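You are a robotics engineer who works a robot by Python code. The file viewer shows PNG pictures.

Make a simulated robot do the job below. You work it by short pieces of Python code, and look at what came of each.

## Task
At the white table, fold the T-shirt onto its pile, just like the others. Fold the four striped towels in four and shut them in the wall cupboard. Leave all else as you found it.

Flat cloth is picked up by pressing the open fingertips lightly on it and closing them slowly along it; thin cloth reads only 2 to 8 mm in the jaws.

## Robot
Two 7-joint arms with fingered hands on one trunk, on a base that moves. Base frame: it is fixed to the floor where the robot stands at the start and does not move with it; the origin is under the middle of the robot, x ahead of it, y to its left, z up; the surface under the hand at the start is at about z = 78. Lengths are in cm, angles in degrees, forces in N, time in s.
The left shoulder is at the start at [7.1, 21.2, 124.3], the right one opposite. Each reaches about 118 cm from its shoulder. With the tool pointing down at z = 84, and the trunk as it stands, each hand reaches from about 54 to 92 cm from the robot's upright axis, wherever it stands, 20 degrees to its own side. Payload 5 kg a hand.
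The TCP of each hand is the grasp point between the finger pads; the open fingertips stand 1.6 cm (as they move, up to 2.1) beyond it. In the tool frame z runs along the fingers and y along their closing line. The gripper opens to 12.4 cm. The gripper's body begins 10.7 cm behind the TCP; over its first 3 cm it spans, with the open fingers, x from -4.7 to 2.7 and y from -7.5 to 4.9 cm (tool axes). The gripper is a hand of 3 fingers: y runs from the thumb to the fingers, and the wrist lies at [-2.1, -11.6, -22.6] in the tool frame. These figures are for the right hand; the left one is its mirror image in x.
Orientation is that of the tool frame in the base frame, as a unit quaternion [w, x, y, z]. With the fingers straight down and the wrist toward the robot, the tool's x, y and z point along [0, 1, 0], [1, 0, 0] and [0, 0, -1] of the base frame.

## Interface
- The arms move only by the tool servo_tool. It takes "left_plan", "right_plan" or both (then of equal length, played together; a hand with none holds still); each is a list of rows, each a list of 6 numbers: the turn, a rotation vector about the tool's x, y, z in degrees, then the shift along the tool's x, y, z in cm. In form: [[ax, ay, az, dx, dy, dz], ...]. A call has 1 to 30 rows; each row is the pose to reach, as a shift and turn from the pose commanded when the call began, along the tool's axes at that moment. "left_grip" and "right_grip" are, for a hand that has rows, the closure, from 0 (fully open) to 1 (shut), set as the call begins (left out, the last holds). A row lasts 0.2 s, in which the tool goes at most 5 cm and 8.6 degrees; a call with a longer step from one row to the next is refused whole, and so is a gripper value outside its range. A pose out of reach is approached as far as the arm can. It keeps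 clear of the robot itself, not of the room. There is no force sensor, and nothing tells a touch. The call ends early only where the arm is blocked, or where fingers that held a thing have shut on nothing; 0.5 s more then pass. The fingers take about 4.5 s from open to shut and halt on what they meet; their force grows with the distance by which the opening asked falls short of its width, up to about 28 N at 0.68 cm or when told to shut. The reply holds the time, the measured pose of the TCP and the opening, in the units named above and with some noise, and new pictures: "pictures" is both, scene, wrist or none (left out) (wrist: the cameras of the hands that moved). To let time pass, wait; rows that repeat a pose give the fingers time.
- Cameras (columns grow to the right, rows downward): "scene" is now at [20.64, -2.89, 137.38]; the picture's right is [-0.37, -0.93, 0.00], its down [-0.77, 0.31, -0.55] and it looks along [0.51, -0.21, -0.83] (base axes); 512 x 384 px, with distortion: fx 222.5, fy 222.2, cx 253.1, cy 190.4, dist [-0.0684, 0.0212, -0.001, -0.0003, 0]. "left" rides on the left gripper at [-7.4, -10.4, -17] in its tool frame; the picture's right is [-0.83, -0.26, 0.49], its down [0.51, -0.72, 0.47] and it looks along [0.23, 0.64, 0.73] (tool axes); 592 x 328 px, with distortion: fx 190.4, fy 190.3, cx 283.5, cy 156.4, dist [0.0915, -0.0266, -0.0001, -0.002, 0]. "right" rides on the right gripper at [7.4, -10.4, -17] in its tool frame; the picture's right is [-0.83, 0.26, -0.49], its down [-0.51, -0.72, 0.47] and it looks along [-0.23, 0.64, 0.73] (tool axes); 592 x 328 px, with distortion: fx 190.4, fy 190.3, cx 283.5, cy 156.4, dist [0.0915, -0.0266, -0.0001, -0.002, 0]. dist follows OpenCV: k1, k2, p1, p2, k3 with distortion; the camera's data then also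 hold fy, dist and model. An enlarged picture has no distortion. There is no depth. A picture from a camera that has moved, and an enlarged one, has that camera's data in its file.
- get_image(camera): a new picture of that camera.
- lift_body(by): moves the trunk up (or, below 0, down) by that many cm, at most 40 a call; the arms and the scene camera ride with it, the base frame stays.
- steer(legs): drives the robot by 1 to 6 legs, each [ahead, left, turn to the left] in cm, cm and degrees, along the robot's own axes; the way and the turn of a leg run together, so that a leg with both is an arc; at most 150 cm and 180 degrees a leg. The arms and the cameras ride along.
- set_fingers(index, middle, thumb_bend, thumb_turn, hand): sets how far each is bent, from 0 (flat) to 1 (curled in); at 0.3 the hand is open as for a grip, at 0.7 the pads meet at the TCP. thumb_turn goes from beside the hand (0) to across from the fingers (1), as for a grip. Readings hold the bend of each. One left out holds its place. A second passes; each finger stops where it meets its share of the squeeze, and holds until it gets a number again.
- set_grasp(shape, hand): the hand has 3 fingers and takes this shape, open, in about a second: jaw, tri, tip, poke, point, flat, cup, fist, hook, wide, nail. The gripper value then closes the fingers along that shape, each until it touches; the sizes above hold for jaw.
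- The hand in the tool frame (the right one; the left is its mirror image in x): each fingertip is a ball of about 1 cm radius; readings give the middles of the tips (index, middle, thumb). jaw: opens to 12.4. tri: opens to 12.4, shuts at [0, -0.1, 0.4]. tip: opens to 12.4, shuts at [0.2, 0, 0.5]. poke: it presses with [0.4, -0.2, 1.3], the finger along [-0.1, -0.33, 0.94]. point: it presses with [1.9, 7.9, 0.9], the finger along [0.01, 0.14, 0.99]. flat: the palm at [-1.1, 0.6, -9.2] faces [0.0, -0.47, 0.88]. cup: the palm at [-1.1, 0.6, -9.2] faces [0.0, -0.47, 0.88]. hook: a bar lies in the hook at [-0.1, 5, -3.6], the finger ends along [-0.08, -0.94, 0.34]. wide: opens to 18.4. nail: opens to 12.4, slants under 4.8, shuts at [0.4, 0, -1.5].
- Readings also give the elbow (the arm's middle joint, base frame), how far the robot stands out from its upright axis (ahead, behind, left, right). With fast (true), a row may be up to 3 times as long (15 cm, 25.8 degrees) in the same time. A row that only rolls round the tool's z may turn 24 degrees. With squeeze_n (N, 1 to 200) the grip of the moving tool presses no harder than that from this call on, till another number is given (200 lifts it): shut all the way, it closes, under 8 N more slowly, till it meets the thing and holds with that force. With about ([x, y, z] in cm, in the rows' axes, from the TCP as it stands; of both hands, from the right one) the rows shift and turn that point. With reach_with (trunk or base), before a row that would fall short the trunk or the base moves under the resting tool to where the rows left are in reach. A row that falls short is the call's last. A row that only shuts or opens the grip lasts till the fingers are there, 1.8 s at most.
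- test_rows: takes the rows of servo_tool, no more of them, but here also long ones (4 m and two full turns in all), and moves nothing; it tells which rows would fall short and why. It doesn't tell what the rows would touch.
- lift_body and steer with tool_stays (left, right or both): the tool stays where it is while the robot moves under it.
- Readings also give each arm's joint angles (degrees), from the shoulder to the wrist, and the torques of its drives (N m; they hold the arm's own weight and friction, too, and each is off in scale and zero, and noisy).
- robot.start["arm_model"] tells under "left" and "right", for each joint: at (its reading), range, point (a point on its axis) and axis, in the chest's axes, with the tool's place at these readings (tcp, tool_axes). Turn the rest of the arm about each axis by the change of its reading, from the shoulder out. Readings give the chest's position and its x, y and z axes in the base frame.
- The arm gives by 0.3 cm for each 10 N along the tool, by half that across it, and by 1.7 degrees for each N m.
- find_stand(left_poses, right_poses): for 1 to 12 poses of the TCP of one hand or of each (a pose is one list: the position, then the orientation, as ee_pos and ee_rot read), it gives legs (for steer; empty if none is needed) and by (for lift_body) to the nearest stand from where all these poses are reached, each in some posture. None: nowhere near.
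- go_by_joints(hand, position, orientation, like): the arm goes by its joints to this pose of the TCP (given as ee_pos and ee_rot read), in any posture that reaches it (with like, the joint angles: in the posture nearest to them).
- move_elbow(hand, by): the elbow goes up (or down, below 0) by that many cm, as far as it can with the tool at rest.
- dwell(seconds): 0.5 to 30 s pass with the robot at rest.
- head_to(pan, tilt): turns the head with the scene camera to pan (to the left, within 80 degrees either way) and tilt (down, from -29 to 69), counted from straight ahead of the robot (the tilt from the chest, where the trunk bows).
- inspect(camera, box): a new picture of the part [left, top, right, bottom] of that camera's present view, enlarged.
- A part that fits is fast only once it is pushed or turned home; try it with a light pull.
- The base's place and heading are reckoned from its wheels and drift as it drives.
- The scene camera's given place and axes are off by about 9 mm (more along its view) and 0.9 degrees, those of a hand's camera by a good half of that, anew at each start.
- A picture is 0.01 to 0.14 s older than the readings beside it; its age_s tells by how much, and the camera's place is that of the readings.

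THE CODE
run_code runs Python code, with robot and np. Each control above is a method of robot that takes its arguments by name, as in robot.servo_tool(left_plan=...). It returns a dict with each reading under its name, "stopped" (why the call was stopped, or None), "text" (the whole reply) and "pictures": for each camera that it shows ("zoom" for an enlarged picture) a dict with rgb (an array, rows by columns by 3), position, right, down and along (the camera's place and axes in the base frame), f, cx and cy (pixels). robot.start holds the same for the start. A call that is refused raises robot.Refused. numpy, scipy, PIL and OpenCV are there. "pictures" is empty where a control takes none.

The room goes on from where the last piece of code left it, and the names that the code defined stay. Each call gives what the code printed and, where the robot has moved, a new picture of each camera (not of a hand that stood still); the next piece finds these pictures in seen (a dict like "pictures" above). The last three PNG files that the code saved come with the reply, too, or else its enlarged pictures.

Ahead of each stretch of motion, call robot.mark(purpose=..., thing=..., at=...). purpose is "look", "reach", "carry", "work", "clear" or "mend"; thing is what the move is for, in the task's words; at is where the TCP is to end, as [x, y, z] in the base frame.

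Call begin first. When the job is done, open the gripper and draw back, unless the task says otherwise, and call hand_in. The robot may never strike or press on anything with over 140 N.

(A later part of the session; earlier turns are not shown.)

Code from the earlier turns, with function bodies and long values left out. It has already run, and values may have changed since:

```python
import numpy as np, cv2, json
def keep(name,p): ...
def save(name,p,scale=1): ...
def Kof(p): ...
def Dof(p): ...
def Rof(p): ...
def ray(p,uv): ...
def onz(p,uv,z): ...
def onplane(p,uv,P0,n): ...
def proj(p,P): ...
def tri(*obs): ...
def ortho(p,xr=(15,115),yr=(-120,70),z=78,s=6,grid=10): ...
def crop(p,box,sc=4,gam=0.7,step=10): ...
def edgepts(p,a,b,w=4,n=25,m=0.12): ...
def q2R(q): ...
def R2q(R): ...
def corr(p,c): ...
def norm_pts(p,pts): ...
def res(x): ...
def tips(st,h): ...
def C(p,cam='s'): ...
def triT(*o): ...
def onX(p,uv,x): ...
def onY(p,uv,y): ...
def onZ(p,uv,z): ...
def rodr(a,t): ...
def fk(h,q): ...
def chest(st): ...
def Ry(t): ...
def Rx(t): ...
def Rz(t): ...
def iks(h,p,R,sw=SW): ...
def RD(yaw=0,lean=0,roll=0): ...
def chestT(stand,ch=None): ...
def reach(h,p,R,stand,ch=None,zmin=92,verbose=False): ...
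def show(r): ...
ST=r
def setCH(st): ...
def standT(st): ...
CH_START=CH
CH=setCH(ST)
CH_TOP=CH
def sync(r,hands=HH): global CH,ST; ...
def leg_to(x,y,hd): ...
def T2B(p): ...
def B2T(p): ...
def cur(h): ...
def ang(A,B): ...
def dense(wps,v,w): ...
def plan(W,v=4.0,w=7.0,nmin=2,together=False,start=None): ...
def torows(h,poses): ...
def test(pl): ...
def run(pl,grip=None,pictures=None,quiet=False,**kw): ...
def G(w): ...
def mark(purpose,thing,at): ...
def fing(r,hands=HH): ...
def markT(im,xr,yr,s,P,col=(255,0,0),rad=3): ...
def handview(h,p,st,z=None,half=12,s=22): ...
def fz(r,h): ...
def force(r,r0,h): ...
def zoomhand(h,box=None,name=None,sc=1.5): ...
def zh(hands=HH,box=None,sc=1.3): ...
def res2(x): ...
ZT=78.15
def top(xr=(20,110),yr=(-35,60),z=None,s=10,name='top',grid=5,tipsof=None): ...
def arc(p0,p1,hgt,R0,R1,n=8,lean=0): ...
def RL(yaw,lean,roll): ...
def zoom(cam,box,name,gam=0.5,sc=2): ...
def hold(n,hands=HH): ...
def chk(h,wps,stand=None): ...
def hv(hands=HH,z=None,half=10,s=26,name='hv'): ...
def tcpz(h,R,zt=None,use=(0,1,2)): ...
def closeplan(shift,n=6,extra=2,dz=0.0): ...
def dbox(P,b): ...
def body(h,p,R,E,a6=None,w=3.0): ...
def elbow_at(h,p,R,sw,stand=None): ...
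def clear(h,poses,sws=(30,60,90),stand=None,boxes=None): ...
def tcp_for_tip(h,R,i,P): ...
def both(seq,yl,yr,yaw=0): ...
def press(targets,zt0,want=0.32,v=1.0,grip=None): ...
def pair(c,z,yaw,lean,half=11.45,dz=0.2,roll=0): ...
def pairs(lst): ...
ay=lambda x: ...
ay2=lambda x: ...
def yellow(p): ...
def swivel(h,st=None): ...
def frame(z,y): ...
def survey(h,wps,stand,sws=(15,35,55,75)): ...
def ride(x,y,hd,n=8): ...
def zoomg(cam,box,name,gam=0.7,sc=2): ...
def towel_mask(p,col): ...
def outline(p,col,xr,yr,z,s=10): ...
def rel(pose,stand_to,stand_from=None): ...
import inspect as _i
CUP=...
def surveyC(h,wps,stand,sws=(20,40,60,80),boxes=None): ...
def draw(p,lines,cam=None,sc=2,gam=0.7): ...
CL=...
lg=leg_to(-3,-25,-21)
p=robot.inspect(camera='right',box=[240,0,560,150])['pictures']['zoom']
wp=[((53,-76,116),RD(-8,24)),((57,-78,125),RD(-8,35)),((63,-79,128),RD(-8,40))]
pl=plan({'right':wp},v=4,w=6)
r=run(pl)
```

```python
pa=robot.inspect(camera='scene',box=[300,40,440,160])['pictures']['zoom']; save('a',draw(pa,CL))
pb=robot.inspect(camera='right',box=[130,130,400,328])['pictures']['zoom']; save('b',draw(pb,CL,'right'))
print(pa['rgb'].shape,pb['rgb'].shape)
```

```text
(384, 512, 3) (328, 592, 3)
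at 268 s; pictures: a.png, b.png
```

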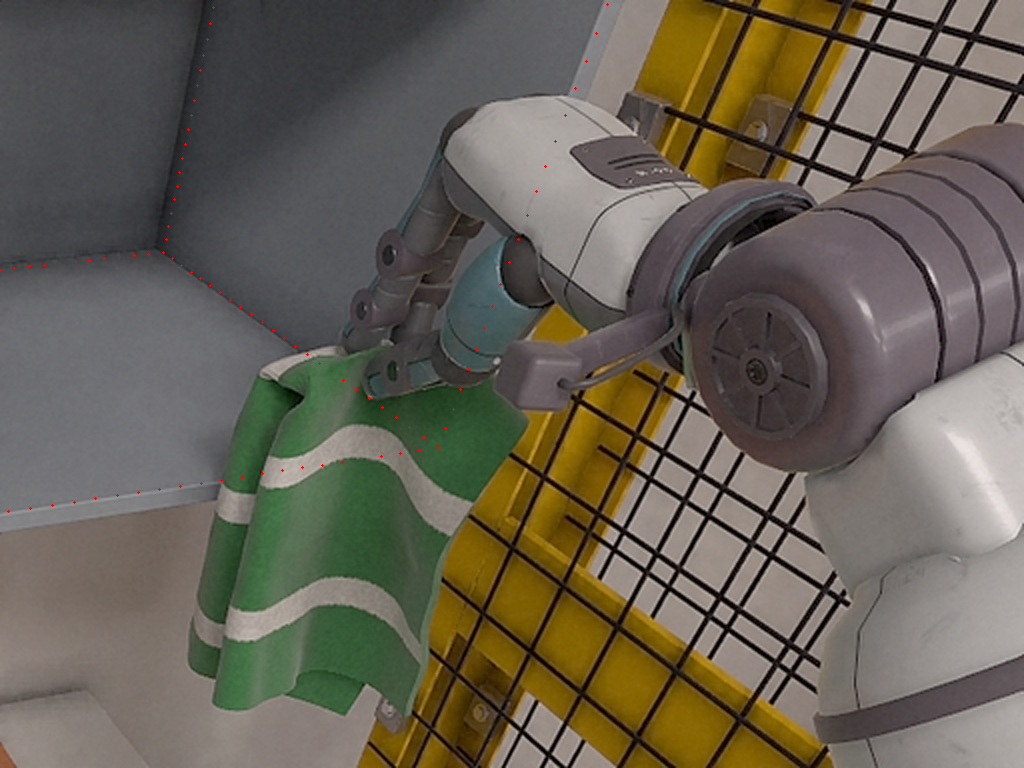

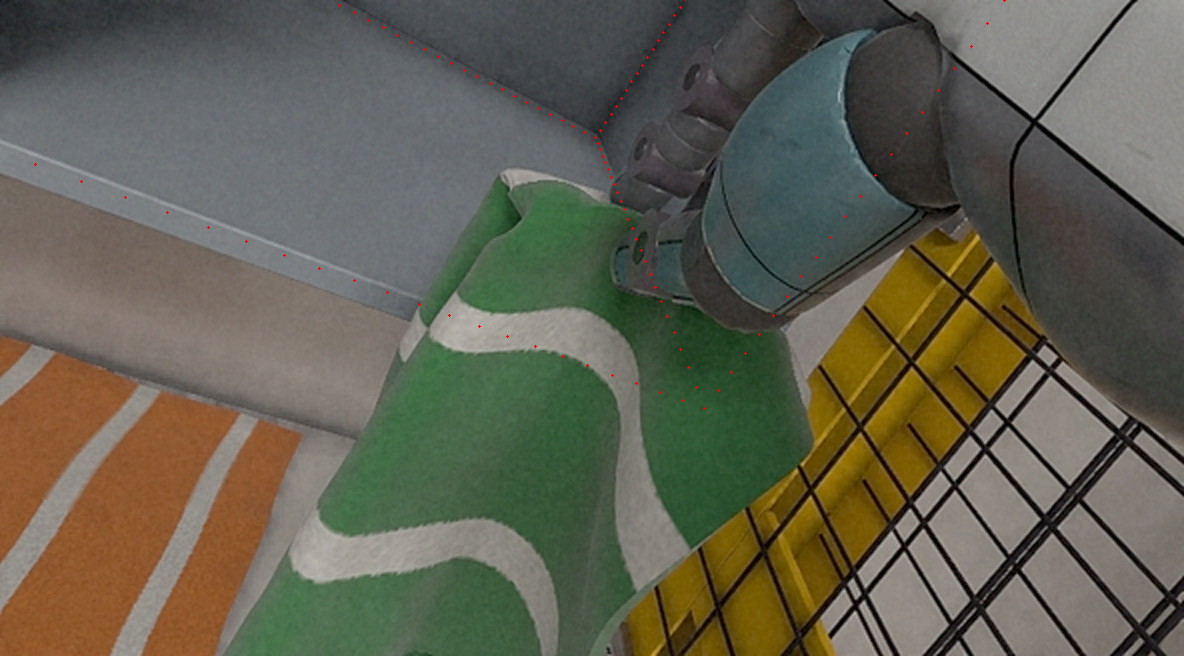

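```python
A_=C(pa); B_=C(pb,'right')
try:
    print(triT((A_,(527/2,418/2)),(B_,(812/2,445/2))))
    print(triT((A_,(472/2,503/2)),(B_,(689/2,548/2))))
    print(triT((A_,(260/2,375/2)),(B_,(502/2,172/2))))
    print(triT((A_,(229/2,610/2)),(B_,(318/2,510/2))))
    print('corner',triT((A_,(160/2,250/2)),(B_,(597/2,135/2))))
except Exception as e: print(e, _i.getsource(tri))
for x in (67,68,69): print(x,onX(A_,(100/2,498/2),x),onX(B_,(200/2,212/2),x))
```

```text
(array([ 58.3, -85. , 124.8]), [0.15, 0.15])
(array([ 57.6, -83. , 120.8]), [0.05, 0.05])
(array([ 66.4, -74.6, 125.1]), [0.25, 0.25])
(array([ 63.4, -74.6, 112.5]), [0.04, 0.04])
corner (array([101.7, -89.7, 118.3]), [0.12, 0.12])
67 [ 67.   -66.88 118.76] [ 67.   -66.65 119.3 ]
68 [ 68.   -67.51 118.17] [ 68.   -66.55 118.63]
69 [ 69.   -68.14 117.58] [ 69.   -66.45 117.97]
at 268 s; pictures: none, as the robot has not moved
```

```python
wp=[((72,-79.3,127.5),RD(-8,40)),((84,-79.8,125),RD(-8,35,-3)),((95,-80.2,122),RD(-8,28,-6))]
pl=plan({'right':wp},v=2.5,w=6); print(len(pl['right']), 'every row' in test(pl)['text'])
clear('right',pl['right'],(35,55,75),boxes=CUP)
r=run(pl); print(swivel('right')); fing(r,['right'])
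pa=robot.inspect(camera='scene',box=[270,40,410,145])['pictures']['zoom']; save('a',draw(pa,[]))
pb=robot.inspect(camera='right',box=[130,100,480,328])['pictures']['zoom']; save('b',draw(pb,[],'right'))
```

```text
15 rows; every row is in reach
right fingertips at the last pose, as now bent (base frame): [[68.9, -103.5, 121.7], [67.6, -105.9, 122.0], [66.7, -103.6, 120.9]]
15 True
right {('floor', 35): (4.3, 14, 6), ('ceil', 35): (3.3, 11, 9), ('rwall', 35): (3.7, 11, 9), ('back', 35): (2.1, 14, 5), ('floor', 55): (4.3, 14, 6), ('ceil', 55): (2.8, 11, 9), ('rwall', 55): (3.8, 11, 9), ('back', 55): (2.1, 14, 5), ('floor', 75): (4.3, 14, 6), ('ceil', 75): (2.3, 11, 9), ('rwall', 75): (3.9, 11, 9), ('back', 75): (2.1, 14, 5), ('fence', 75): (2.6, 0, 16)}
t=271.9 stopped=None base=[-10.34, -23.5, -35.9] chest=[-10.98, -22.36, 137.7] bow=8.2 travel=[-55.7, 0.7]
 left: T[ 57.96 -11.78  95.97] w=4.71 elbowT[ 3. 17. 95.] q=[-7.8, 24.4, 13.9, 129.0, 39.2, -50.5, -9.4] tq=[8.89, 18.35, 8.06, 19.08, 0.42, 1.63, 0.31]
 right: T[ 94.76 -80.11 122.32] w=0.0 elbowT[ 32. -68. 128.] q=[82.6, 12.8, -34.8, 38.9, 31.9, -40.8, 1.1] tq=[46.61, 1.49, 7.54, 12.21, 0.16, 0.74, -0.07]
37.0
 right err=[-0.24  0.09  0.32] w=0.0 bend=[0.7, 0.71, 0.67, 1.0] tipz=[121.94 122.21 121.16] tool=[[1.0, 0.3, 0.49], [-1.66, 0.4, 0.51], [0.07, -1.65, 0.43]]
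at 272 s; pictures: scene, right, a.png, b.png
```

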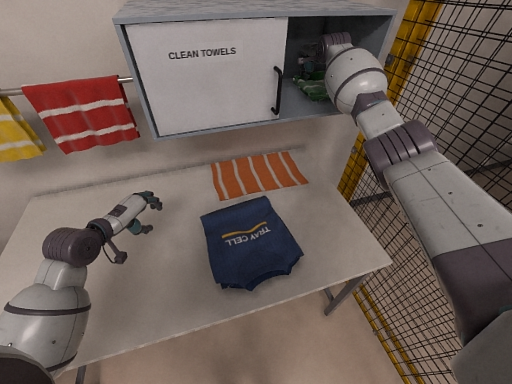

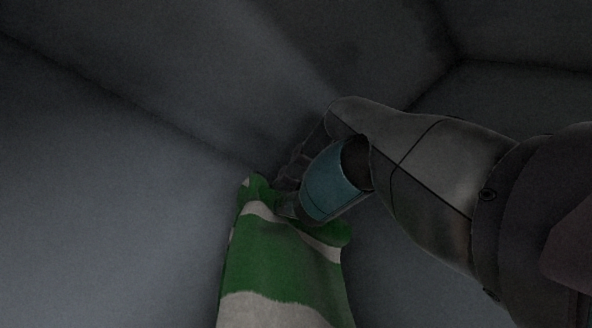

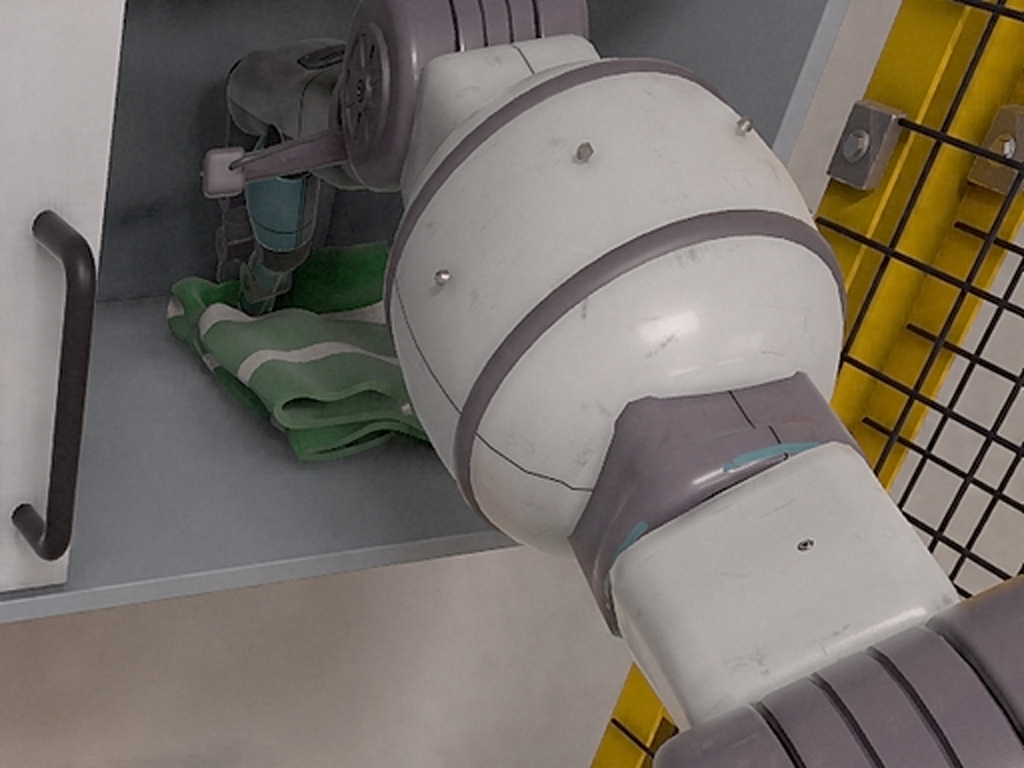

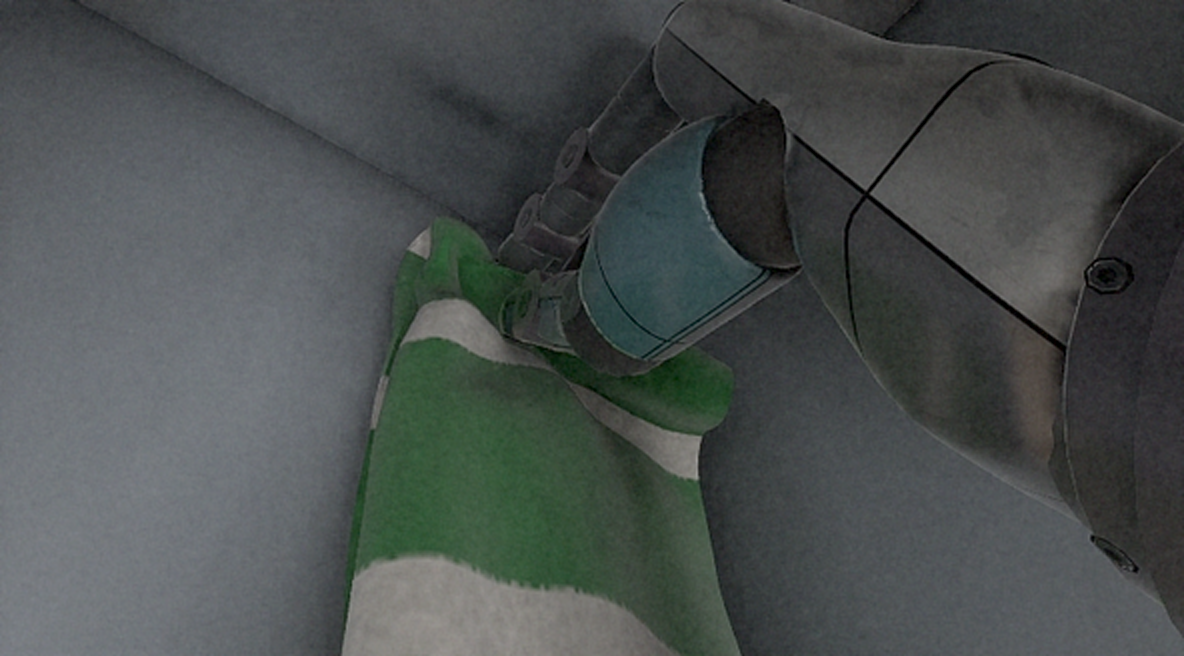

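```python
A_=C(pa); print('tail',onZ(A_,(305/2,460/2),118.3),onZ(A_,(275/2,408/2),120.3),onZ(A_,(170/2,300/2),121))
mark('clear','green striped towel',(96.3,-80.2,124))
wp=[((95.2,-80.2,122.8),RD(-8,36,-6)),((96.4,-80.2,124),RD(-8,45,-6))]
pl=plan({'right':wp},v=0.6,w=2.6); print(len(pl['right']), 'every row' in test(pl)['text'])
clear('right',pl['right'],(35,55),boxes=CUP)
r=run(pl,grip={'right':G(4)}); fing(r,['right'])
pa=robot.inspect(camera='scene',box=[270,40,410,145])['pictures']['zoom']; save('a',draw(pa,[]))
pb=robot.inspect(camera='right',box=[130,100,480,328])['pictures']['zoom']; save('b',draw(pb,[],'right',gam=0.5))
```

```text
tail [ 77.43 -75.19 118.3 ] [ 79.68 -74.12 120.3 ] [ 93.94 -74.39 121.  ]
8 rows; every row is in reach
right fingertips at the last pose, as now bent (base frame): [[70.2, -103.9, 123.9], [69.0, -106.3, 124.1], [68.4, -104.2, 122.6]]
8 True
right {('floor', 35): (4.3, 3, 6), ('ceil', 35): (4.0, 0, 9), ('rwall', 35): (4.0, 0, 9), ('back', 35): (2.2, 0, 5), ('floor', 55): (4.3, 3, 6), ('ceil', 55): (3.7, 0, 9), ('rwall', 55): (4.0, 0, 9), ('back', 55): (2.2, 0, 5)}
t=274.2 stopped=None base=[-10.34, -23.5, -35.9] chest=[-10.86, -22.46, 137.64] bow=8.4 travel=[-55.7, 0.7]
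 left: T[ 58.08 -11.8   96.05] w=4.71 elbowT[ 3. 17. 95.] q=[-7.6, 24.5, 14.0, 129.2, 39.3, -50.6, -9.3] tq=[7.93, 17.48, 7.87, 18.91, 0.25, 1.61, 0.26]
 right: T[ 96.32 -80.17 124.13] w=3.99 elbowT[ 30. -69. 123.] q=[76.2, 14.7, -32.9, 46.7, 22.4, -24.8, 10.3] tq=[48.31, 1.84, 9.28, 14.21, 0.19, 1.56, 0.01]
 right err=[-0.08  0.03  0.13] w=3.99 bend=[0.57, 0.57, 0.58, 1.0] tipz=[125.89 126.09 121.6 ] tool=[[0.85, 3.08, 0.5], [-1.47, 3.08, 0.47], [0.07, -3.23, 0.35]]
at 274 s; pictures: scene, right, a.png, b.png
```

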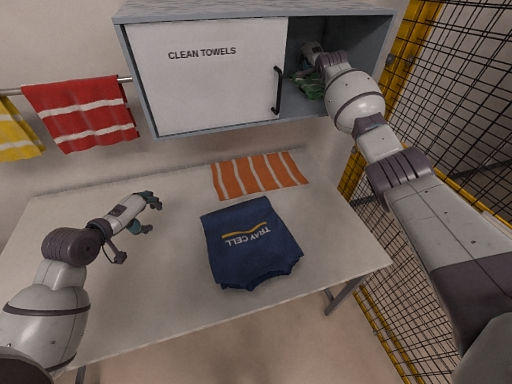

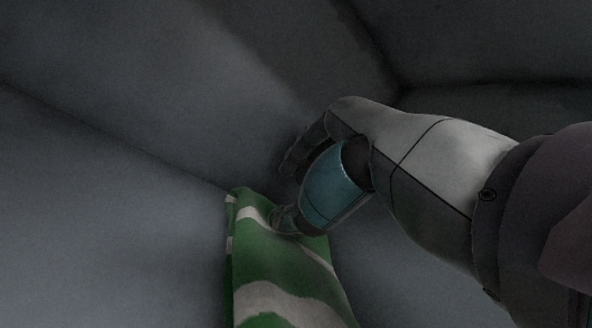

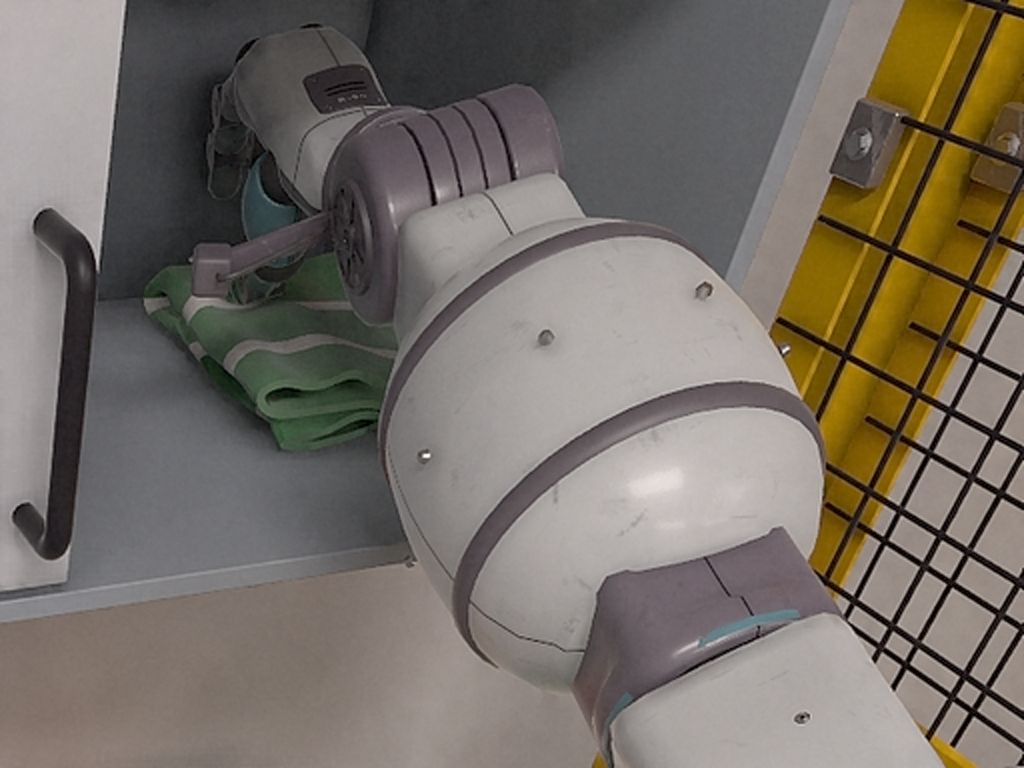

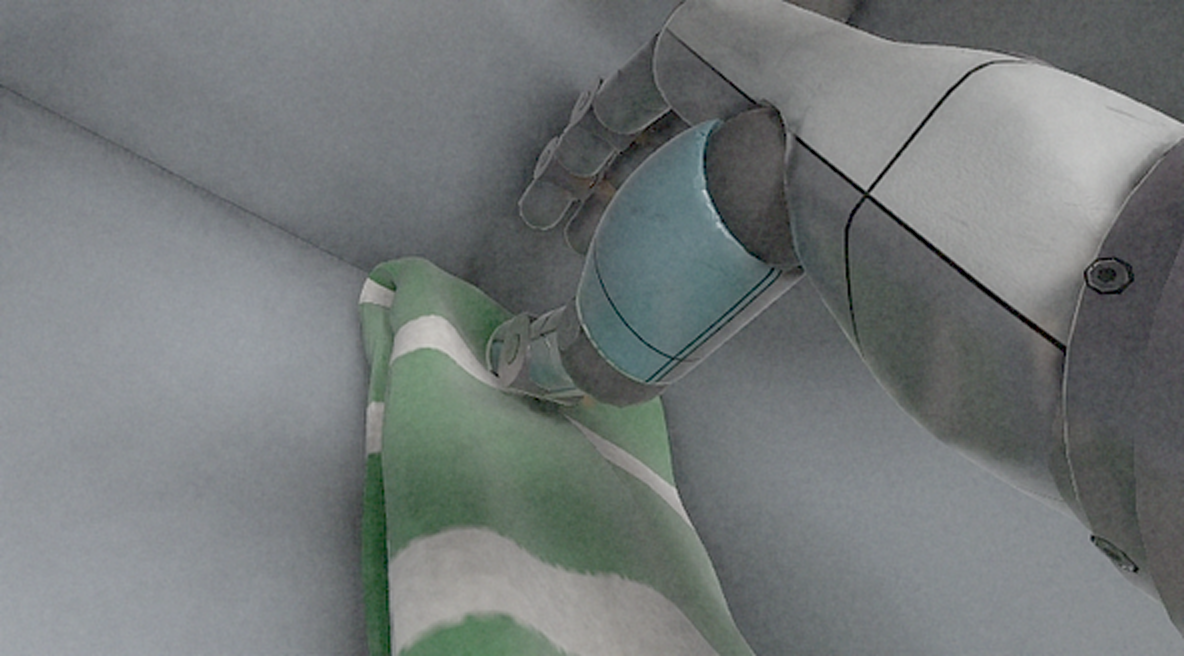

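```python
print(CH,CH_START,CH_TOP)
S9=top(xr=(62,106),yr=(-90,-25),s=14)
o=outline(S9,'orange',(62,106),(-90,-25),ZT) if True else None
for d in [(1,1),(1,-1),(-1,1),(-1,-1)]: print(d,o[(o@d).argmax()])
```

```text
{'p': array([ -1.03,   0.54, 137.64]), 'R': array([[ 0.99, -0.  ,  0.15],
       [ 0.  ,  1.  ,  0.  ],
       [-0.15, -0.  ,  0.99]])} {'p': array([  5.52,   0.52, 125.2 ]), 'R': array([[ 0.89,  0.  ,  0.45],
       [ 0.  ,  1.  ,  0.  ],
       [-0.45,  0.  ,  0.89]])} {'p': array([ -0.84,   0.52, 137.68]), 'R': array([[ 0.99,  0.  ,  0.14],
       [-0.  ,  1.  , -0.  ],
       [-0.14,  0.  ,  0.99]])}
(1, 1) [101.7 -36.1]
(1, -1) [100.6 -80.3]
(-1, 1) [ 74.4 -35.7]
(-1, -1) [ 73.3 -79.8]
at 274 s; pictures: top.png
```

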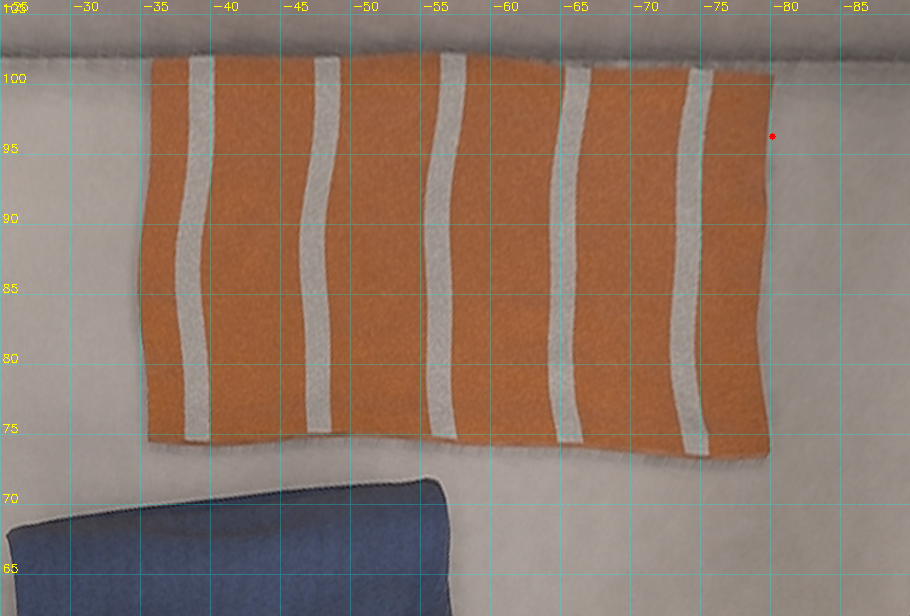

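```python
CHnow=CH
OL=[((89,-38,79.6),RD(0,1.5)),((89,-38,93.5),RD(0,45)),((79,-38,81.5),RD(0,30))]
OR=[((88,-77,79.6),RD(0,1.5)),((88,-77,93.5),RD(0,45)),((78,-77,81.5),RD(0,30)),((85,-57,80),RD(90,1.5)),((85,-57,80),RD(-90,1.5)),((80,-68,100),RD(60,55))]
for nm,ch in (('top',CH_TOP),('start',CH_START)):
  CH=ch
  for stand in [(4,-36,-18),(-2,-38,-15)]:
    print(nm,stand); survey('left',OL,stand,(10,30,55)); survey('right',OR,stand,(10,30,55))
CH=CHnow
```

```text
top (4, -36, -18)
   l [ 89. -38.  80.]  | 10: m29 E[ 36. -19.  96.] pil4 | 30: m41 E[ 40. -11.  99.] pil6 | 55: m51 E[ 46.  -4. 105.] cup5
   l [ 89. -38.  94.]  | 10: m30 E[ 27. -15.  92.] pil3 | 30: m44 E[33. -6. 95.] pil5 | 55: m49 E[ 41.   1. 103.] pil7
   l [ 79. -38.  82.]  | 10: m32 E[ 21. -12.  90.] pil-1 | 30: m45 E[28. -3. 94.] pil1 | 55: m45 E[ 38.   3. 102.] pil1
   r [ 88. -77.  80.]  | 10: m26 E[ 33. -69. 106.] cup7 | 30: m32 E[ 32. -73. 108.] cup6 | 55: m39 E[ 33. -78. 112.] cup5
   r [ 88. -77.  94.]  | 10: m29 E[ 21. -68.  97.] pil8 | 30: m40 E[ 20. -76.  99.] cup10 | 55: m52 E[ 20. -85. 106.] cup8
   r [ 78. -77.  82.]  | 10: m29 E[ 14. -66.  93.] pil8 | 30: m41 E[ 13. -75.  96.] pil10 | 55: m54 E[ 13. -85. 102.] fen9
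   right (85, -57, 80) OUT
   r [ 85 -57  80]  | 10: m4 E[ 41. -52. 116.] cup1 | 30: m7 E[ 42. -53. 116.] cup0 | 55: m8 E[ 42. -54. 118.] cup-0
   r [ 80 -68 100]  | 10: m31 E[ 29. -73. 104.] cup5 | 30: m39 E[ 27. -78. 106.] cup5 | 55: m23 E[ 26. -84. 110.] cup5
top (-2, -38, -15)
   l [ 89. -38.  80.]  | 10: m28 E[ 35. -22. 100.] pil7 | 30: m38 E[ 38. -15. 103.] cup7 | 55: m47 E[ 42.  -9. 108.] cup5
   l [ 89. -38.  94.]  | 10: m29 E[ 25. -18.  94.] pil3 | 30: m42 E[ 29. -10.  97.] pil5 | 55: m55 E[ 36.  -2. 104.] pil7
   l [ 79. -38.  82.]  | 10: m31 E[ 19. -15.  91.] pil-1 | 30: m43 E[24. -7. 95.] pil1 | 55: m54 E[ 32.  -0. 102.] pil1
   r [ 88. -77.  80.]  | 10: m18 E[ 35. -69. 115.] cup4 | 30: m18 E[ 35. -71. 116.] cup4 | 55: m18 E[ 35. -72. 117.] cup4
   r [ 88. -77.  94.]  | 10: m29 E[ 21. -70.  99.] cup9 | 30: m38 E[ 20. -77. 102.] cup10 | 55: m49 E[ 20. -84. 107.] cup8
   r [ 78. -77.  82.]  | 10: m29 E[ 14. -69.  95.] pil10 | 30: m40 E[ 13. -77.  97.] pil10 | 55: m52 E[ 14. -85. 103.] fen8
   right (85, -57, 80) OUT
   right (85, -57, 80) OUT
   r [ 80 -68 100]  | 10: m31 E[ 28. -75. 109.] cup5 | 30: m38 E[ 27. -79. 110.] cup5 | 55: m21 E[ 27. -83. 113.] cup5
start (4, -36, -18)
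   l [ 89. -38.  80.]  | 10: m30 E[ 41. -19.  82.] pil-3 | 30: m30 E[45. -9. 86.] pil1 | 55: m34 E[51. -0. 95.] pil5
   l [ 89. -38.  94.]  | 10: m29 E[ 32. -16.  79.] pil-4 | 30: m29 E[38. -6. 83.] pil-1 | 55: m29 E[47.  3. 92.] pil4
   l [ 79. -38.  82.]  | 10: m25 E[ 24. -13.  77.] pil-7 | 30: m25 E[32. -3. 81.] pil-4 | 55: m25 E[42.  5. 90.] pil0
   r [ 88. -77.  80.]  | 10: m28 E[ 34. -71.  89.] pil5 | 30: m39 E[ 33. -79.  92.] wal9 | 55: m50 E[ 32. -87.  99.] fen6
   r [ 88. -77.  94.]  | 10: m31 E[ 25. -71.  83.] pil5 | 30: m45 E[ 22. -81.  86.] cup10 | 55: m48 E[ 22. -92.  95.] fen2
   r [ 78. -77.  82.]  | 10: m32 E[ 17. -69.  79.] pil7 | 30: m42 E[ 14. -80.  83.] pil10 | 55: m42 E[ 14. -91.  91.] fen2
   r [ 85 -57  80]  | 10: m14 E[ 43. -66.  97.] pil5 | 30: m22 E[ 43. -71.  99.] cup7 | 55: m33 E[ 44. -77. 104.] cup5
   r [ 85 -57  80]  | 10: m3 E[ 41. -55.  93.] pil-1 | 30: m-1 E[ 43. -62.  95.] pil2 | 55: m0 E[ 45. -68. 101.] cup6
   r [ 80 -68 100]  | 10: m34 E[ 30. -76.  88.] cup5 | 30: m46 E[ 27. -84.  91.] cup5 | 55: m25 E[ 25. -93.  99.] fen1
start (-2, -38, -15)
   l [ 89. -38.  80.]  | 10: m30 E[ 39. -21.  85.] pil-4 | 30: m35 E[ 42. -12.  89.] pil2 | 55: m40 E[47. -4. 97.] pil6
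   l [ 89. -38.  94.]  | 10: m30 E[ 30. -19.  80.] pil-4 | 30: m38 E[35. -8. 84.] pil-0 | 55: m38 E[42.  1. 93.] pil4
   l [ 79. -38.  82.]  | 10: m30 E[ 22. -16.  78.] pil-7 | 30: m33 E[28. -6. 81.] pil-4 | 55: m33 E[37.  3. 90.] pil0
   r [ 88. -77.  80.]  | 10: m28 E[ 33. -72.  92.] pil7 | 30: m37 E[ 32. -79.  95.] wal9 | 55: m47 E[ 32. -86. 101.] fen7
   r [ 88. -77.  94.]  | 10: m31 E[ 23. -72.  85.] pil6 | 30: m44 E[ 22. -82.  88.] cup10 | 55: m55 E[ 22. -92.  96.] fen2
   r [ 78. -77.  82.]  | 10: m31 E[ 16. -71.  80.] pil9 | 30: m45 E[ 14. -81.  84.] pil10 | 55: m48 E[ 15. -92.  92.] fen1
   r [ 85 -57  80]  | 10: m18 E[ 43. -66. 105.] cup5 | 30: m22 E[ 43. -69. 106.] cup5 | 55: m27 E[ 43. -72. 108.] cup4
   r [ 85 -57  80]  | 10: m7 E[ 40. -55.  99.] pil5 | 30: m6 E[ 41. -60. 100.] pil6 | 55: m7 E[ 43. -64. 105.] cup5
   r [ 80 -68 100]  | 10: m34 E[ 29. -77.  91.] cup5 | 30: m45 E[ 27. -85.  93.] fen5 | 55: m24 E[ 25. -93. 100.] fen1
at 274 s; pictures: none, as the robot has not moved
```

```python
th=-25; u=np.array([np.cos(np.radians(th)),np.sin(np.radians(th)),0]); t_=np.array([-u[1],u[0],0]); half=19.6
def line(c,z,lean,yaw=th,half=half):
    t=np.array([-np.sin(np.radians(yaw)),np.cos(np.radians(yaw)),0]); c=np.array([c[0],c[1],z]); R=RD(yaw,lean)
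    return {'left':(c+t*half,R),'right':(c-t*half,R)}
cE=np.array([74.5,-57.5,0]); seqO=[line((88.5,-57.3),79.6,1.5,-1.3),line((87,-59),88,25,-8),line(cE+u*10,93.5,38),line(cE,81.5,30)]
c2=cE+u*6
for stand in [(4,-33,-22),(5,-31,-26)]:
    print(stand)
    survey('left',[s['left'] for s in seqO],stand,(25,55,80)); survey('right',[s['right'] for s in seqO],stand,(25,55,80))
    survey('right',[((c2[0],c2[1],80),RD(th+90,1.5)),((72,-70,100),RD(40,45)),((56,-72,108),RD(10,30))],stand,(25,55,80))
    surveyC('right',[((58,-69,126),RD(6,38,10)),((75,-68,127.5),RD(8,40,12)),((94,-66.5,122),RD(8,28,10))],stand,(25,55,80))
```

```text
(4, -33, -22)
   l [ 89. -38.  80.]  | 25: m38 E[ 40. -11.  98.] pil6 | 55: m50 E[ 47.  -3. 105.] cup5 | 80: m55 E[ 53.  -0. 114.] cup1
   l [ 90. -40.  88.]  | 25: m40 E[36. -8. 95.] pil6 | 55: m53 E[ 44.   1. 104.] cup6 | 80: m53 E[ 51.   4. 114.] cup2
   l [ 92. -44.  94.]  | 25: m40 E[36. -8. 95.] cup7 | 55: m54 E[ 44.   2. 104.] cup5 | 80: m54 E[ 51.   5. 114.] cup1
   l [ 83. -40.  82.]  | 25: m39 E[27. -5. 92.] pil2 | 55: m50 E[ 36.   5. 100.] pil2 | 80: m50 E[ 45.   9. 109.] pil2
   r [ 88. -77.  80.]  | 25: m27 E[ 34. -69. 111.] cup5 | 55: m31 E[ 34. -73. 114.] cup4 | 80: m31 E[ 35. -75. 118.] cup3
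   r [ 84. -78.  88.]  | 25: m36 E[ 20. -72. 100.] cup8 | 55: m50 E[ 20. -82. 107.] cup7 | 80: m55 E[ 23. -87. 116.] cup6
   r [ 75. -79.  94.]  | 25: m40 E[ 10. -72.  95.] cup9 | 55: m50 E[ 11. -85. 105.] fen9 | 80: m50 E[ 15. -91. 115.] fen2
   r [ 66. -75.  82.]  | 25: m42 E[  2. -69.  93.] pil3 | 55: m47 E[  5. -83. 101.] pil3 | 80: m47 E[ 11. -90. 111.] pil3
   r [ 80. -60.  80.]  | 25: m26 E[ 33. -67. 109.] cup5 | 55: m32 E[ 34. -72. 113.] cup4 | 80: m34 E[ 35. -74. 118.] cup3
   r [ 72 -70 100]  | 25: m41 E[ 14. -74.  98.] cup4 | 55: m48 E[ 11. -86. 106.] cup4 | 80: m12 E[ 12. -93. 116.] fen1
   r [ 56 -72 108]  | 25: m18 E[  2. -72.  94.] cup8 | 55: m18 E[ -4. -88. 105.] fen6 | 80: m18 E[ -5. -97. 119.] fen-3
   r [ 58 -69 126]  | 25: m15 q6=-73 E[ 11. -79. 100.] han12.3 cei12.8 | 55: m15 q6=-51 E[  2. -93. 112.] fen0.8 han12.3 | 80: m15 q6=-34 E[ -1. -99. 127.] fen-5.7 han12.3
   r [ 75. -68. 128.]  | 25: m39 q6=-61 E[ 22. -79. 106.] cei4.7 flo8.5 | 55: m39 q6=-41 E[ 16. -92. 117.] fen2.0 cei4.7 | 80: m39 q6=-24 E[ 14. -97. 131.] fen-3.3 cei4.7
   r [ 94. -66. 122.]  | 25: m32 q6=-56 E[ 35. -74. 117.] bac2.9 cei3.6 | 55: m44 q6=-42 E[ 32. -82. 124.] bac2.9 cei4.1 | 80: m49 q6=-28 E[ 32. -86. 133.] bac2.9 cei4.3
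(5, -31, -26)
   l [ 89. -38.  80.]  | 25: m39 E[ 41. -10.  97.] pil5 | 55: m47 E[ 48.  -1. 104.] cup6 | 80: m53 E[ 55.   1. 113.] cup1
   l [ 90. -40.  88.]  | 25: m40 E[37. -7. 95.] pil6 | 55: m51 E[ 46.   2. 103.] cup6 | 80: m51 E[ 54.   5. 114.] cup1
   l [ 92. -44.  94.]  | 25: m40 E[37. -7. 95.] pil6 | 55: m51 E[ 45.   3. 103.] cup5 | 80: m51 E[ 53.   7. 114.] cup1
   l [ 83. -40.  82.]  | 25: m39 E[28. -4. 92.] pil2 | 55: m48 E[38.  6. 99.] pil2 | 80: m48 E[ 47.  10. 109.] pil2
   r [ 88. -77.  80.]  | 25: m24 E[ 35. -67. 113.] cup4 | 55: m24 E[ 35. -70. 115.] cup4 | 80: m24 E[ 35. -71. 118.] cup3
   r [ 84. -78.  88.]  | 25: m35 E[ 20. -71. 101.] cup8 | 55: m47 E[ 20. -80. 108.] cup7 | 80: m52 E[ 22. -85. 117.] cup6
   r [ 75. -79.  94.]  | 25: m40 E[ 10. -70.  96.] cup9 | 55: m52 E[ 11. -83. 105.] cup9 | 80: m52 E[ 15. -89. 116.] fen5
   r [ 66. -75.  82.]  | 25: m42 E[  2. -68.  93.] pil3 | 55: m49 E[  4. -81. 102.] pil3 | 80: m49 E[ 10. -88. 112.] pil3
   r [ 80. -60.  80.]  | 25: m23 E[ 34. -65. 111.] cup5 | 55: m28 E[ 34. -69. 114.] cup4 | 80: m30 E[ 35. -71. 118.] cup3
   r [ 72 -70 100]  | 25: m40 E[ 14. -73.  99.] cup4 | 55: m45 E[ 11. -84. 107.] cup4 | 80: m9 E[ 12. -90. 116.] fen3
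   r [ 56 -72 108]  | 25: m21 E[  1. -70.  94.] cup8 | 55: m21 E[ -5. -86. 105.] fen8 | 80: m21 E[ -6. -95. 120.] fen-1
   r [ 58 -69 126]  | 25: m17 q6=-72 E[ 10. -77. 100.] han12.3 cei12.8 | 55: m17 q6=-50 E[  1. -91. 112.] fen2.8 han12.3 | 80: m17 q6=-31 E[ -3. -97. 128.] fen-3.4 han12.3
   r [ 75. -68. 128.]  | 25: m41 q6=-60 E[ 21. -78. 106.] cei4.7 flo8.5 | 55: m41 q6=-40 E[ 15. -90. 118.] fen3.9 cei4.7 | 80: m41 q6=-22 E[ 13. -95. 131.] fen-1.2 cei4.7
   r [ 94. -66. 122.]  | 25: m30 q6=-55 E[ 34. -73. 118.] bac2.9 cei3.5 | 55: m41 q6=-41 E[ 32. -80. 125.] bac2.9 cei3.9 | 80: m46 q6=-28 E[ 31. -83. 134.] bac2.9 cei4.0
at 274 s; pictures: none, as the robot has not moved
```

```python
SO=(4,-33,-22)
mark('clear','green striped towel',(60,-78,127))
pRr=rel(((70,-77,95),RD(-2,28)),SO); pLl=rel(((72,-37,95),RD(-2,28)),SO); print(pRr[0],pLl[0])
wp=[((95,-80,127.5),RD(-8,44,-4)),((85,-79.5,129),RD(-8,44)),((66,-78,128),RD(-8,44)),((58,-75,120),RD(-5,40)),((57,-70,106),RD(-2,34)),pRr]
pl=plan({'right':wp},v=4.2,w=6); n=len(pl['right'])
plL=plan({'left':[pLl]},v=4,w=6,nmin=12)['left']; pl['left']=[cur('left')]*(n-len(plL))+plL
print(n,'every row' in test(pl)['text'])
clear('right',pl['right'],(35,55,80),boxes=CUP); clear('left',pl['left'],(35,55,80))
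r=run(pl,grip={'right':G(5),'left':G(5)}); print(swivel('right'),swivel('left'))
pa=robot.inspect(camera='scene',box=[285,60,375,128])['pictures']['zoom']; save('a',draw(pa,[]))
```

```text
[ 64.92 -66.2   95.  ] [ 64.96 -26.15  95.  ]
19 rows; every row is in reach
left fingertips at the last pose, as now bent (base frame): [[57.5, -45.5, 96.2], [58.2, -43.1, 96.2], [51.9, -42.9, 93.1]]
right fingertips at the last pose, as now bent (base frame): [[46.1, -82.0, 96.1], [45.5, -84.3, 96.0], [40.6, -81.3, 93.2]]
19 True
right {('ceil', 35): (3.3, 3, 1), ('rwall', 35): (3.5, 2, 9), ('back', 35): (3.3, 0, 5), ('ceil', 55): (2.7, 2, 9), ('rwall', 55): (3.6, 2, 9), ('back', 55): (3.3, 0, 5), ('ceil', 80): (1.7, 2, 9), ('rwall', 80): (4.1, 2, 9), ('back', 80): (3.3, 0, 5), ('fence', 80): (2.0, 9, 16)}
left {}
t=278.5 stopped=None base=[-10.34, -23.5, -35.9] chest=[-10.88, -22.42, 137.65] bow=8.4 travel=[-55.7, 0.7]
 left: T[ 64.89 -26.18  95.11] w=4.71 elbowT[13.  1. 90.] q=[11.1, 11.0, -14.4, 120.9, -26.6, -67.5, 37.4] tq=[17.91, 4.75, 3.86, 20.68, -0.87, 1.32, 0.28]
 right: T[ 64.78 -66.19  95.07] w=5.01 elbowT[  1. -77. 102.] q=[33.4, 35.5, -31.7, 100.8, 24.7, -39.8, 20.2] tq=[27.94, 12.39, 14.27, 14.11, 0.06, 1.31, 0.09]
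50.0 10.0
at 279 s; pictures: scene, right, left, a.png
```

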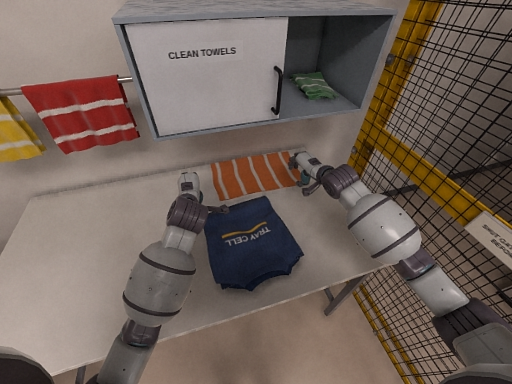

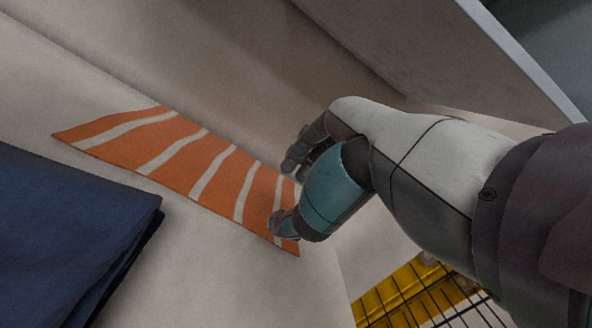

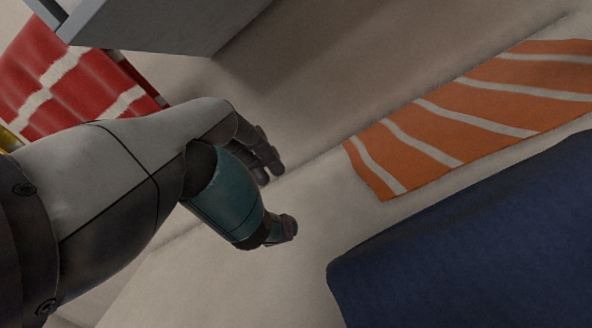

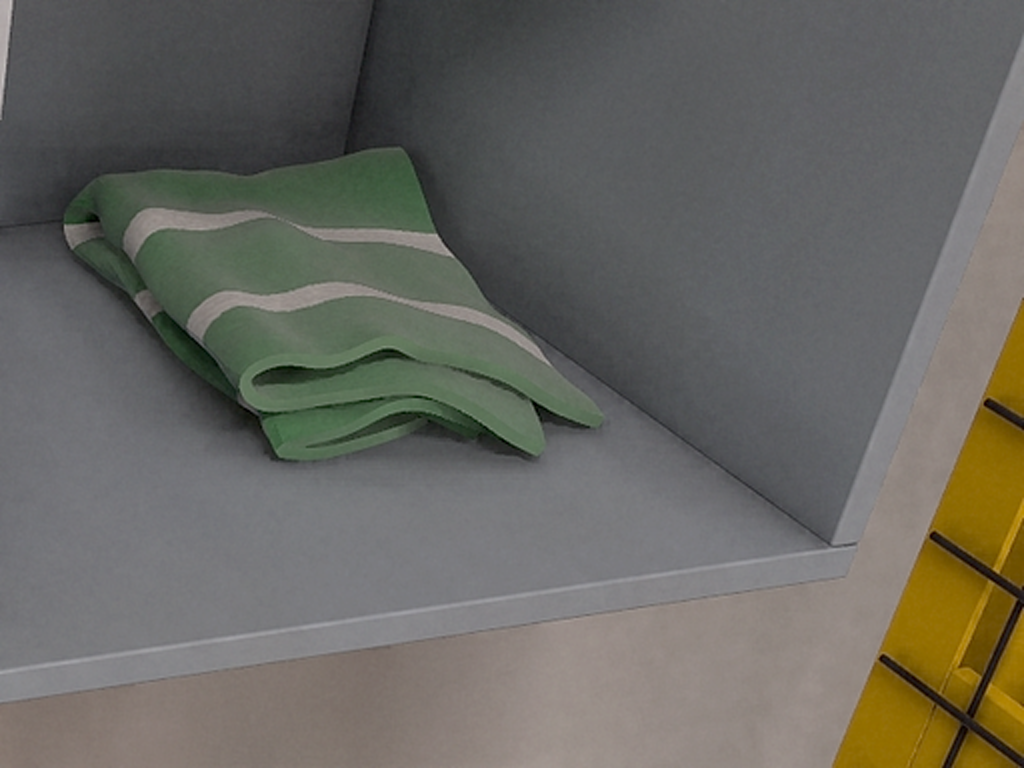

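```python
A_=C(pa)
for uv,z in [((275,460),118.2),((600,422),118.5),((540,455),118.2),((400,150),122),((65,225),120),((390,350),122)]: print(onZ(A_,(uv[0]/2,uv[1]/2),z))
lg=ride(*SO); print(lg)
mark('reach','orange striped towel',(88,-77,79.6))
r=robot.steer(legs=[lg]); sync(r); show(r); print(standT(ST),swivel('left'),swivel('right'))
S9=top(xr=(62,106),yr=(-90,-25),s=14)
```

```text
[ 78.99 -74.45 118.2 ]
[ 78.02 -86.87 118.5 ]
[ 76.78 -83.73 118.2 ]
[ 95.71 -87.87 122.  ]
[ 97.02 -74.19 120.  ]
[ 78.07 -77.49 122.  ]
left ends at [ 72. -37.  95.]
right ends at [ 70. -77.  95.]
{('left', 'cupboard'): (6.7, np.float64(1.0)), ('left', 'table'): (5.3, np.float64(1.0)), ('left', 'pile'): (6.9, np.float64(1.0)), ('right', 'cupboard'): (6.9, np.float64(1.0))}
[9.34041034724906, -4.523501339679388, -2.8000000000000007]
t=280.3 stopped=None base=[-5.21, -32.78, -38.5] chest=[-6.03, -31.75, 137.65] bow=8.3 travel=[-55.7, 0.7]
 left: T[ 72.03 -36.93  95.11] w=4.71 elbowT[21. -8. 90.] q=[11.0, 11.0, -14.4, 120.9, -26.5, -67.5, 37.3] tq=[17.93, 4.1, 4.07, 20.29, -0.85, 1.35, 0.29]
 right: T[ 70.12 -76.89  95.11] w=5.01 elbowT[  6. -84. 102.] q=[33.4, 35.5, -31.7, 100.8, 24.6, -39.7, 20.2] tq=[27.21, 11.95, 13.52, 13.75, 0.1, 1.15, 0.1]
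(np.float64(4.429422642529468), np.float64(-32.89456968944642), np.float64(-21.8)) 10.0 50.0
at 280 s; pictures: scene, right, left, top.png
```

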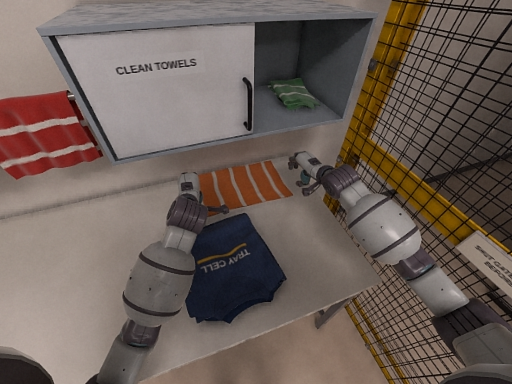

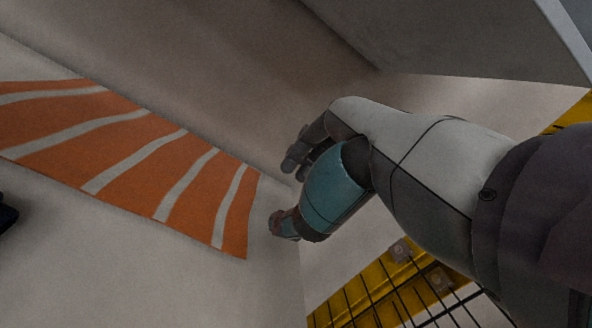

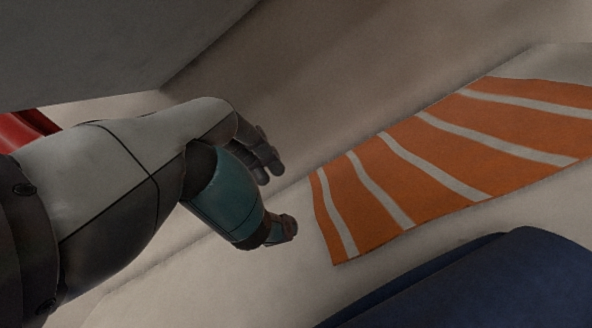

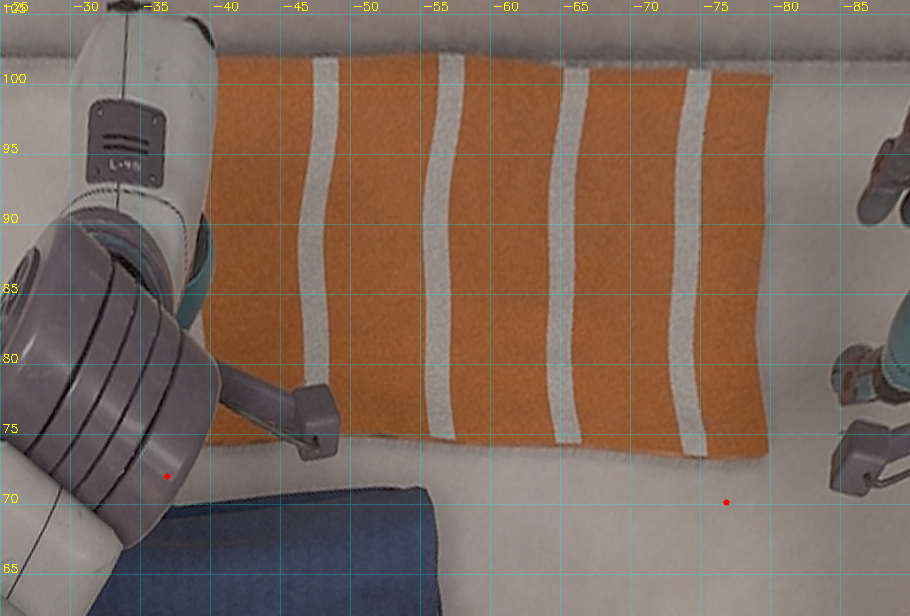

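```python
pl_=C(robot.get_image(camera='left')['pictures']['left'],'left'); pr_=C(robot.get_image(camera='right')['pictures']['right'],'right')
print('L near',onZ(pl_,(333,266),78.5),'L far',onZ(pl_,(309,171),78.5))
print('R near',onZ(pr_,(247,259),78.5),'R far',onZ(pr_,(260,173),78.5))
RO=RD(-1.3,1.5)
pl=plan({'left':[((81,-37.6,89),RD(-1.5,16)),((88.8,-37.8,82),RO)],'right':[((79,-76.8,89),RD(-1.5,16)),((87.9,-76.6,82),RO)]},v=3.5,w=6,together=True)
print('every row' in test(pl)['text']); clear('left',pl['left'],(10,40,70)); clear('right',pl['right'],(30,55,80))
r=run(pl,grip={'left':G(5.3),'right':G(5.3)}); print(swivel('left'),swivel('right')); hv(half=15,s=18,z=78.5)
```

```text
L near [ 74.38 -35.53  78.5 ] L far [103.15 -36.46  78.5 ]
R near [ 73.68 -80.31  78.5 ] R far [100.27 -80.22  78.5 ]
8 rows; every row is in reach
left fingertips at the last pose, as now bent (base frame): [[77.2, -63.7, 81.6], [78.0, -61.3, 81.6], [70.9, -60.7, 81.5]]
right fingertips at the last pose, as now bent (base frame): [[65.8, -98.9, 81.6], [65.1, -101.2, 81.6], [58.8, -97.6, 81.6]]
True
left {('cupboard', 10): (3.3, 3, 7), ('table', 10): (5.0, 1, 16), ('pile', 10): (4.3, 5, 16), ('cupboard', 40): (2.5, 3, 7), ('cupboard', 70): (1.2, 6, 12)}
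right {('cupboard', 30): (4.2, 7, 11), ('cupboard', 55): (3.2, 7, 11), ('cupboard', 80): (1.8, 7, 11), ('fence', 80): (-0.2, 0, 16)}
t=282.3 stopped=None base=[-5.21, -32.79, -38.5] chest=[-6.07, -31.84, 137.65] bow=8.3 travel=[-55.7, 0.7]
 left: T[ 88.79 -37.91  81.96] w=5.19 elbowT[ 39. -13.  97.] q=[35.0, 12.3, -12.2, 79.9, -2.3, -70.5, 31.2] tq=[33.16, 7.55, 5.35, 20.11, -0.66, 1.04, 0.17]
 right: T[ 87.84 -76.65  81.92] w=5.19 elbowT[ 32. -73. 112.] q=[63.0, 10.3, -44.7, 39.7, 43.1, -45.3, -3.8] tq=[45.09, 0.79, 8.59, 12.85, 0.48, 0.91, -0.05]
19.0 43.0
at 282 s; pictures: scene, right, left, hv.png
```

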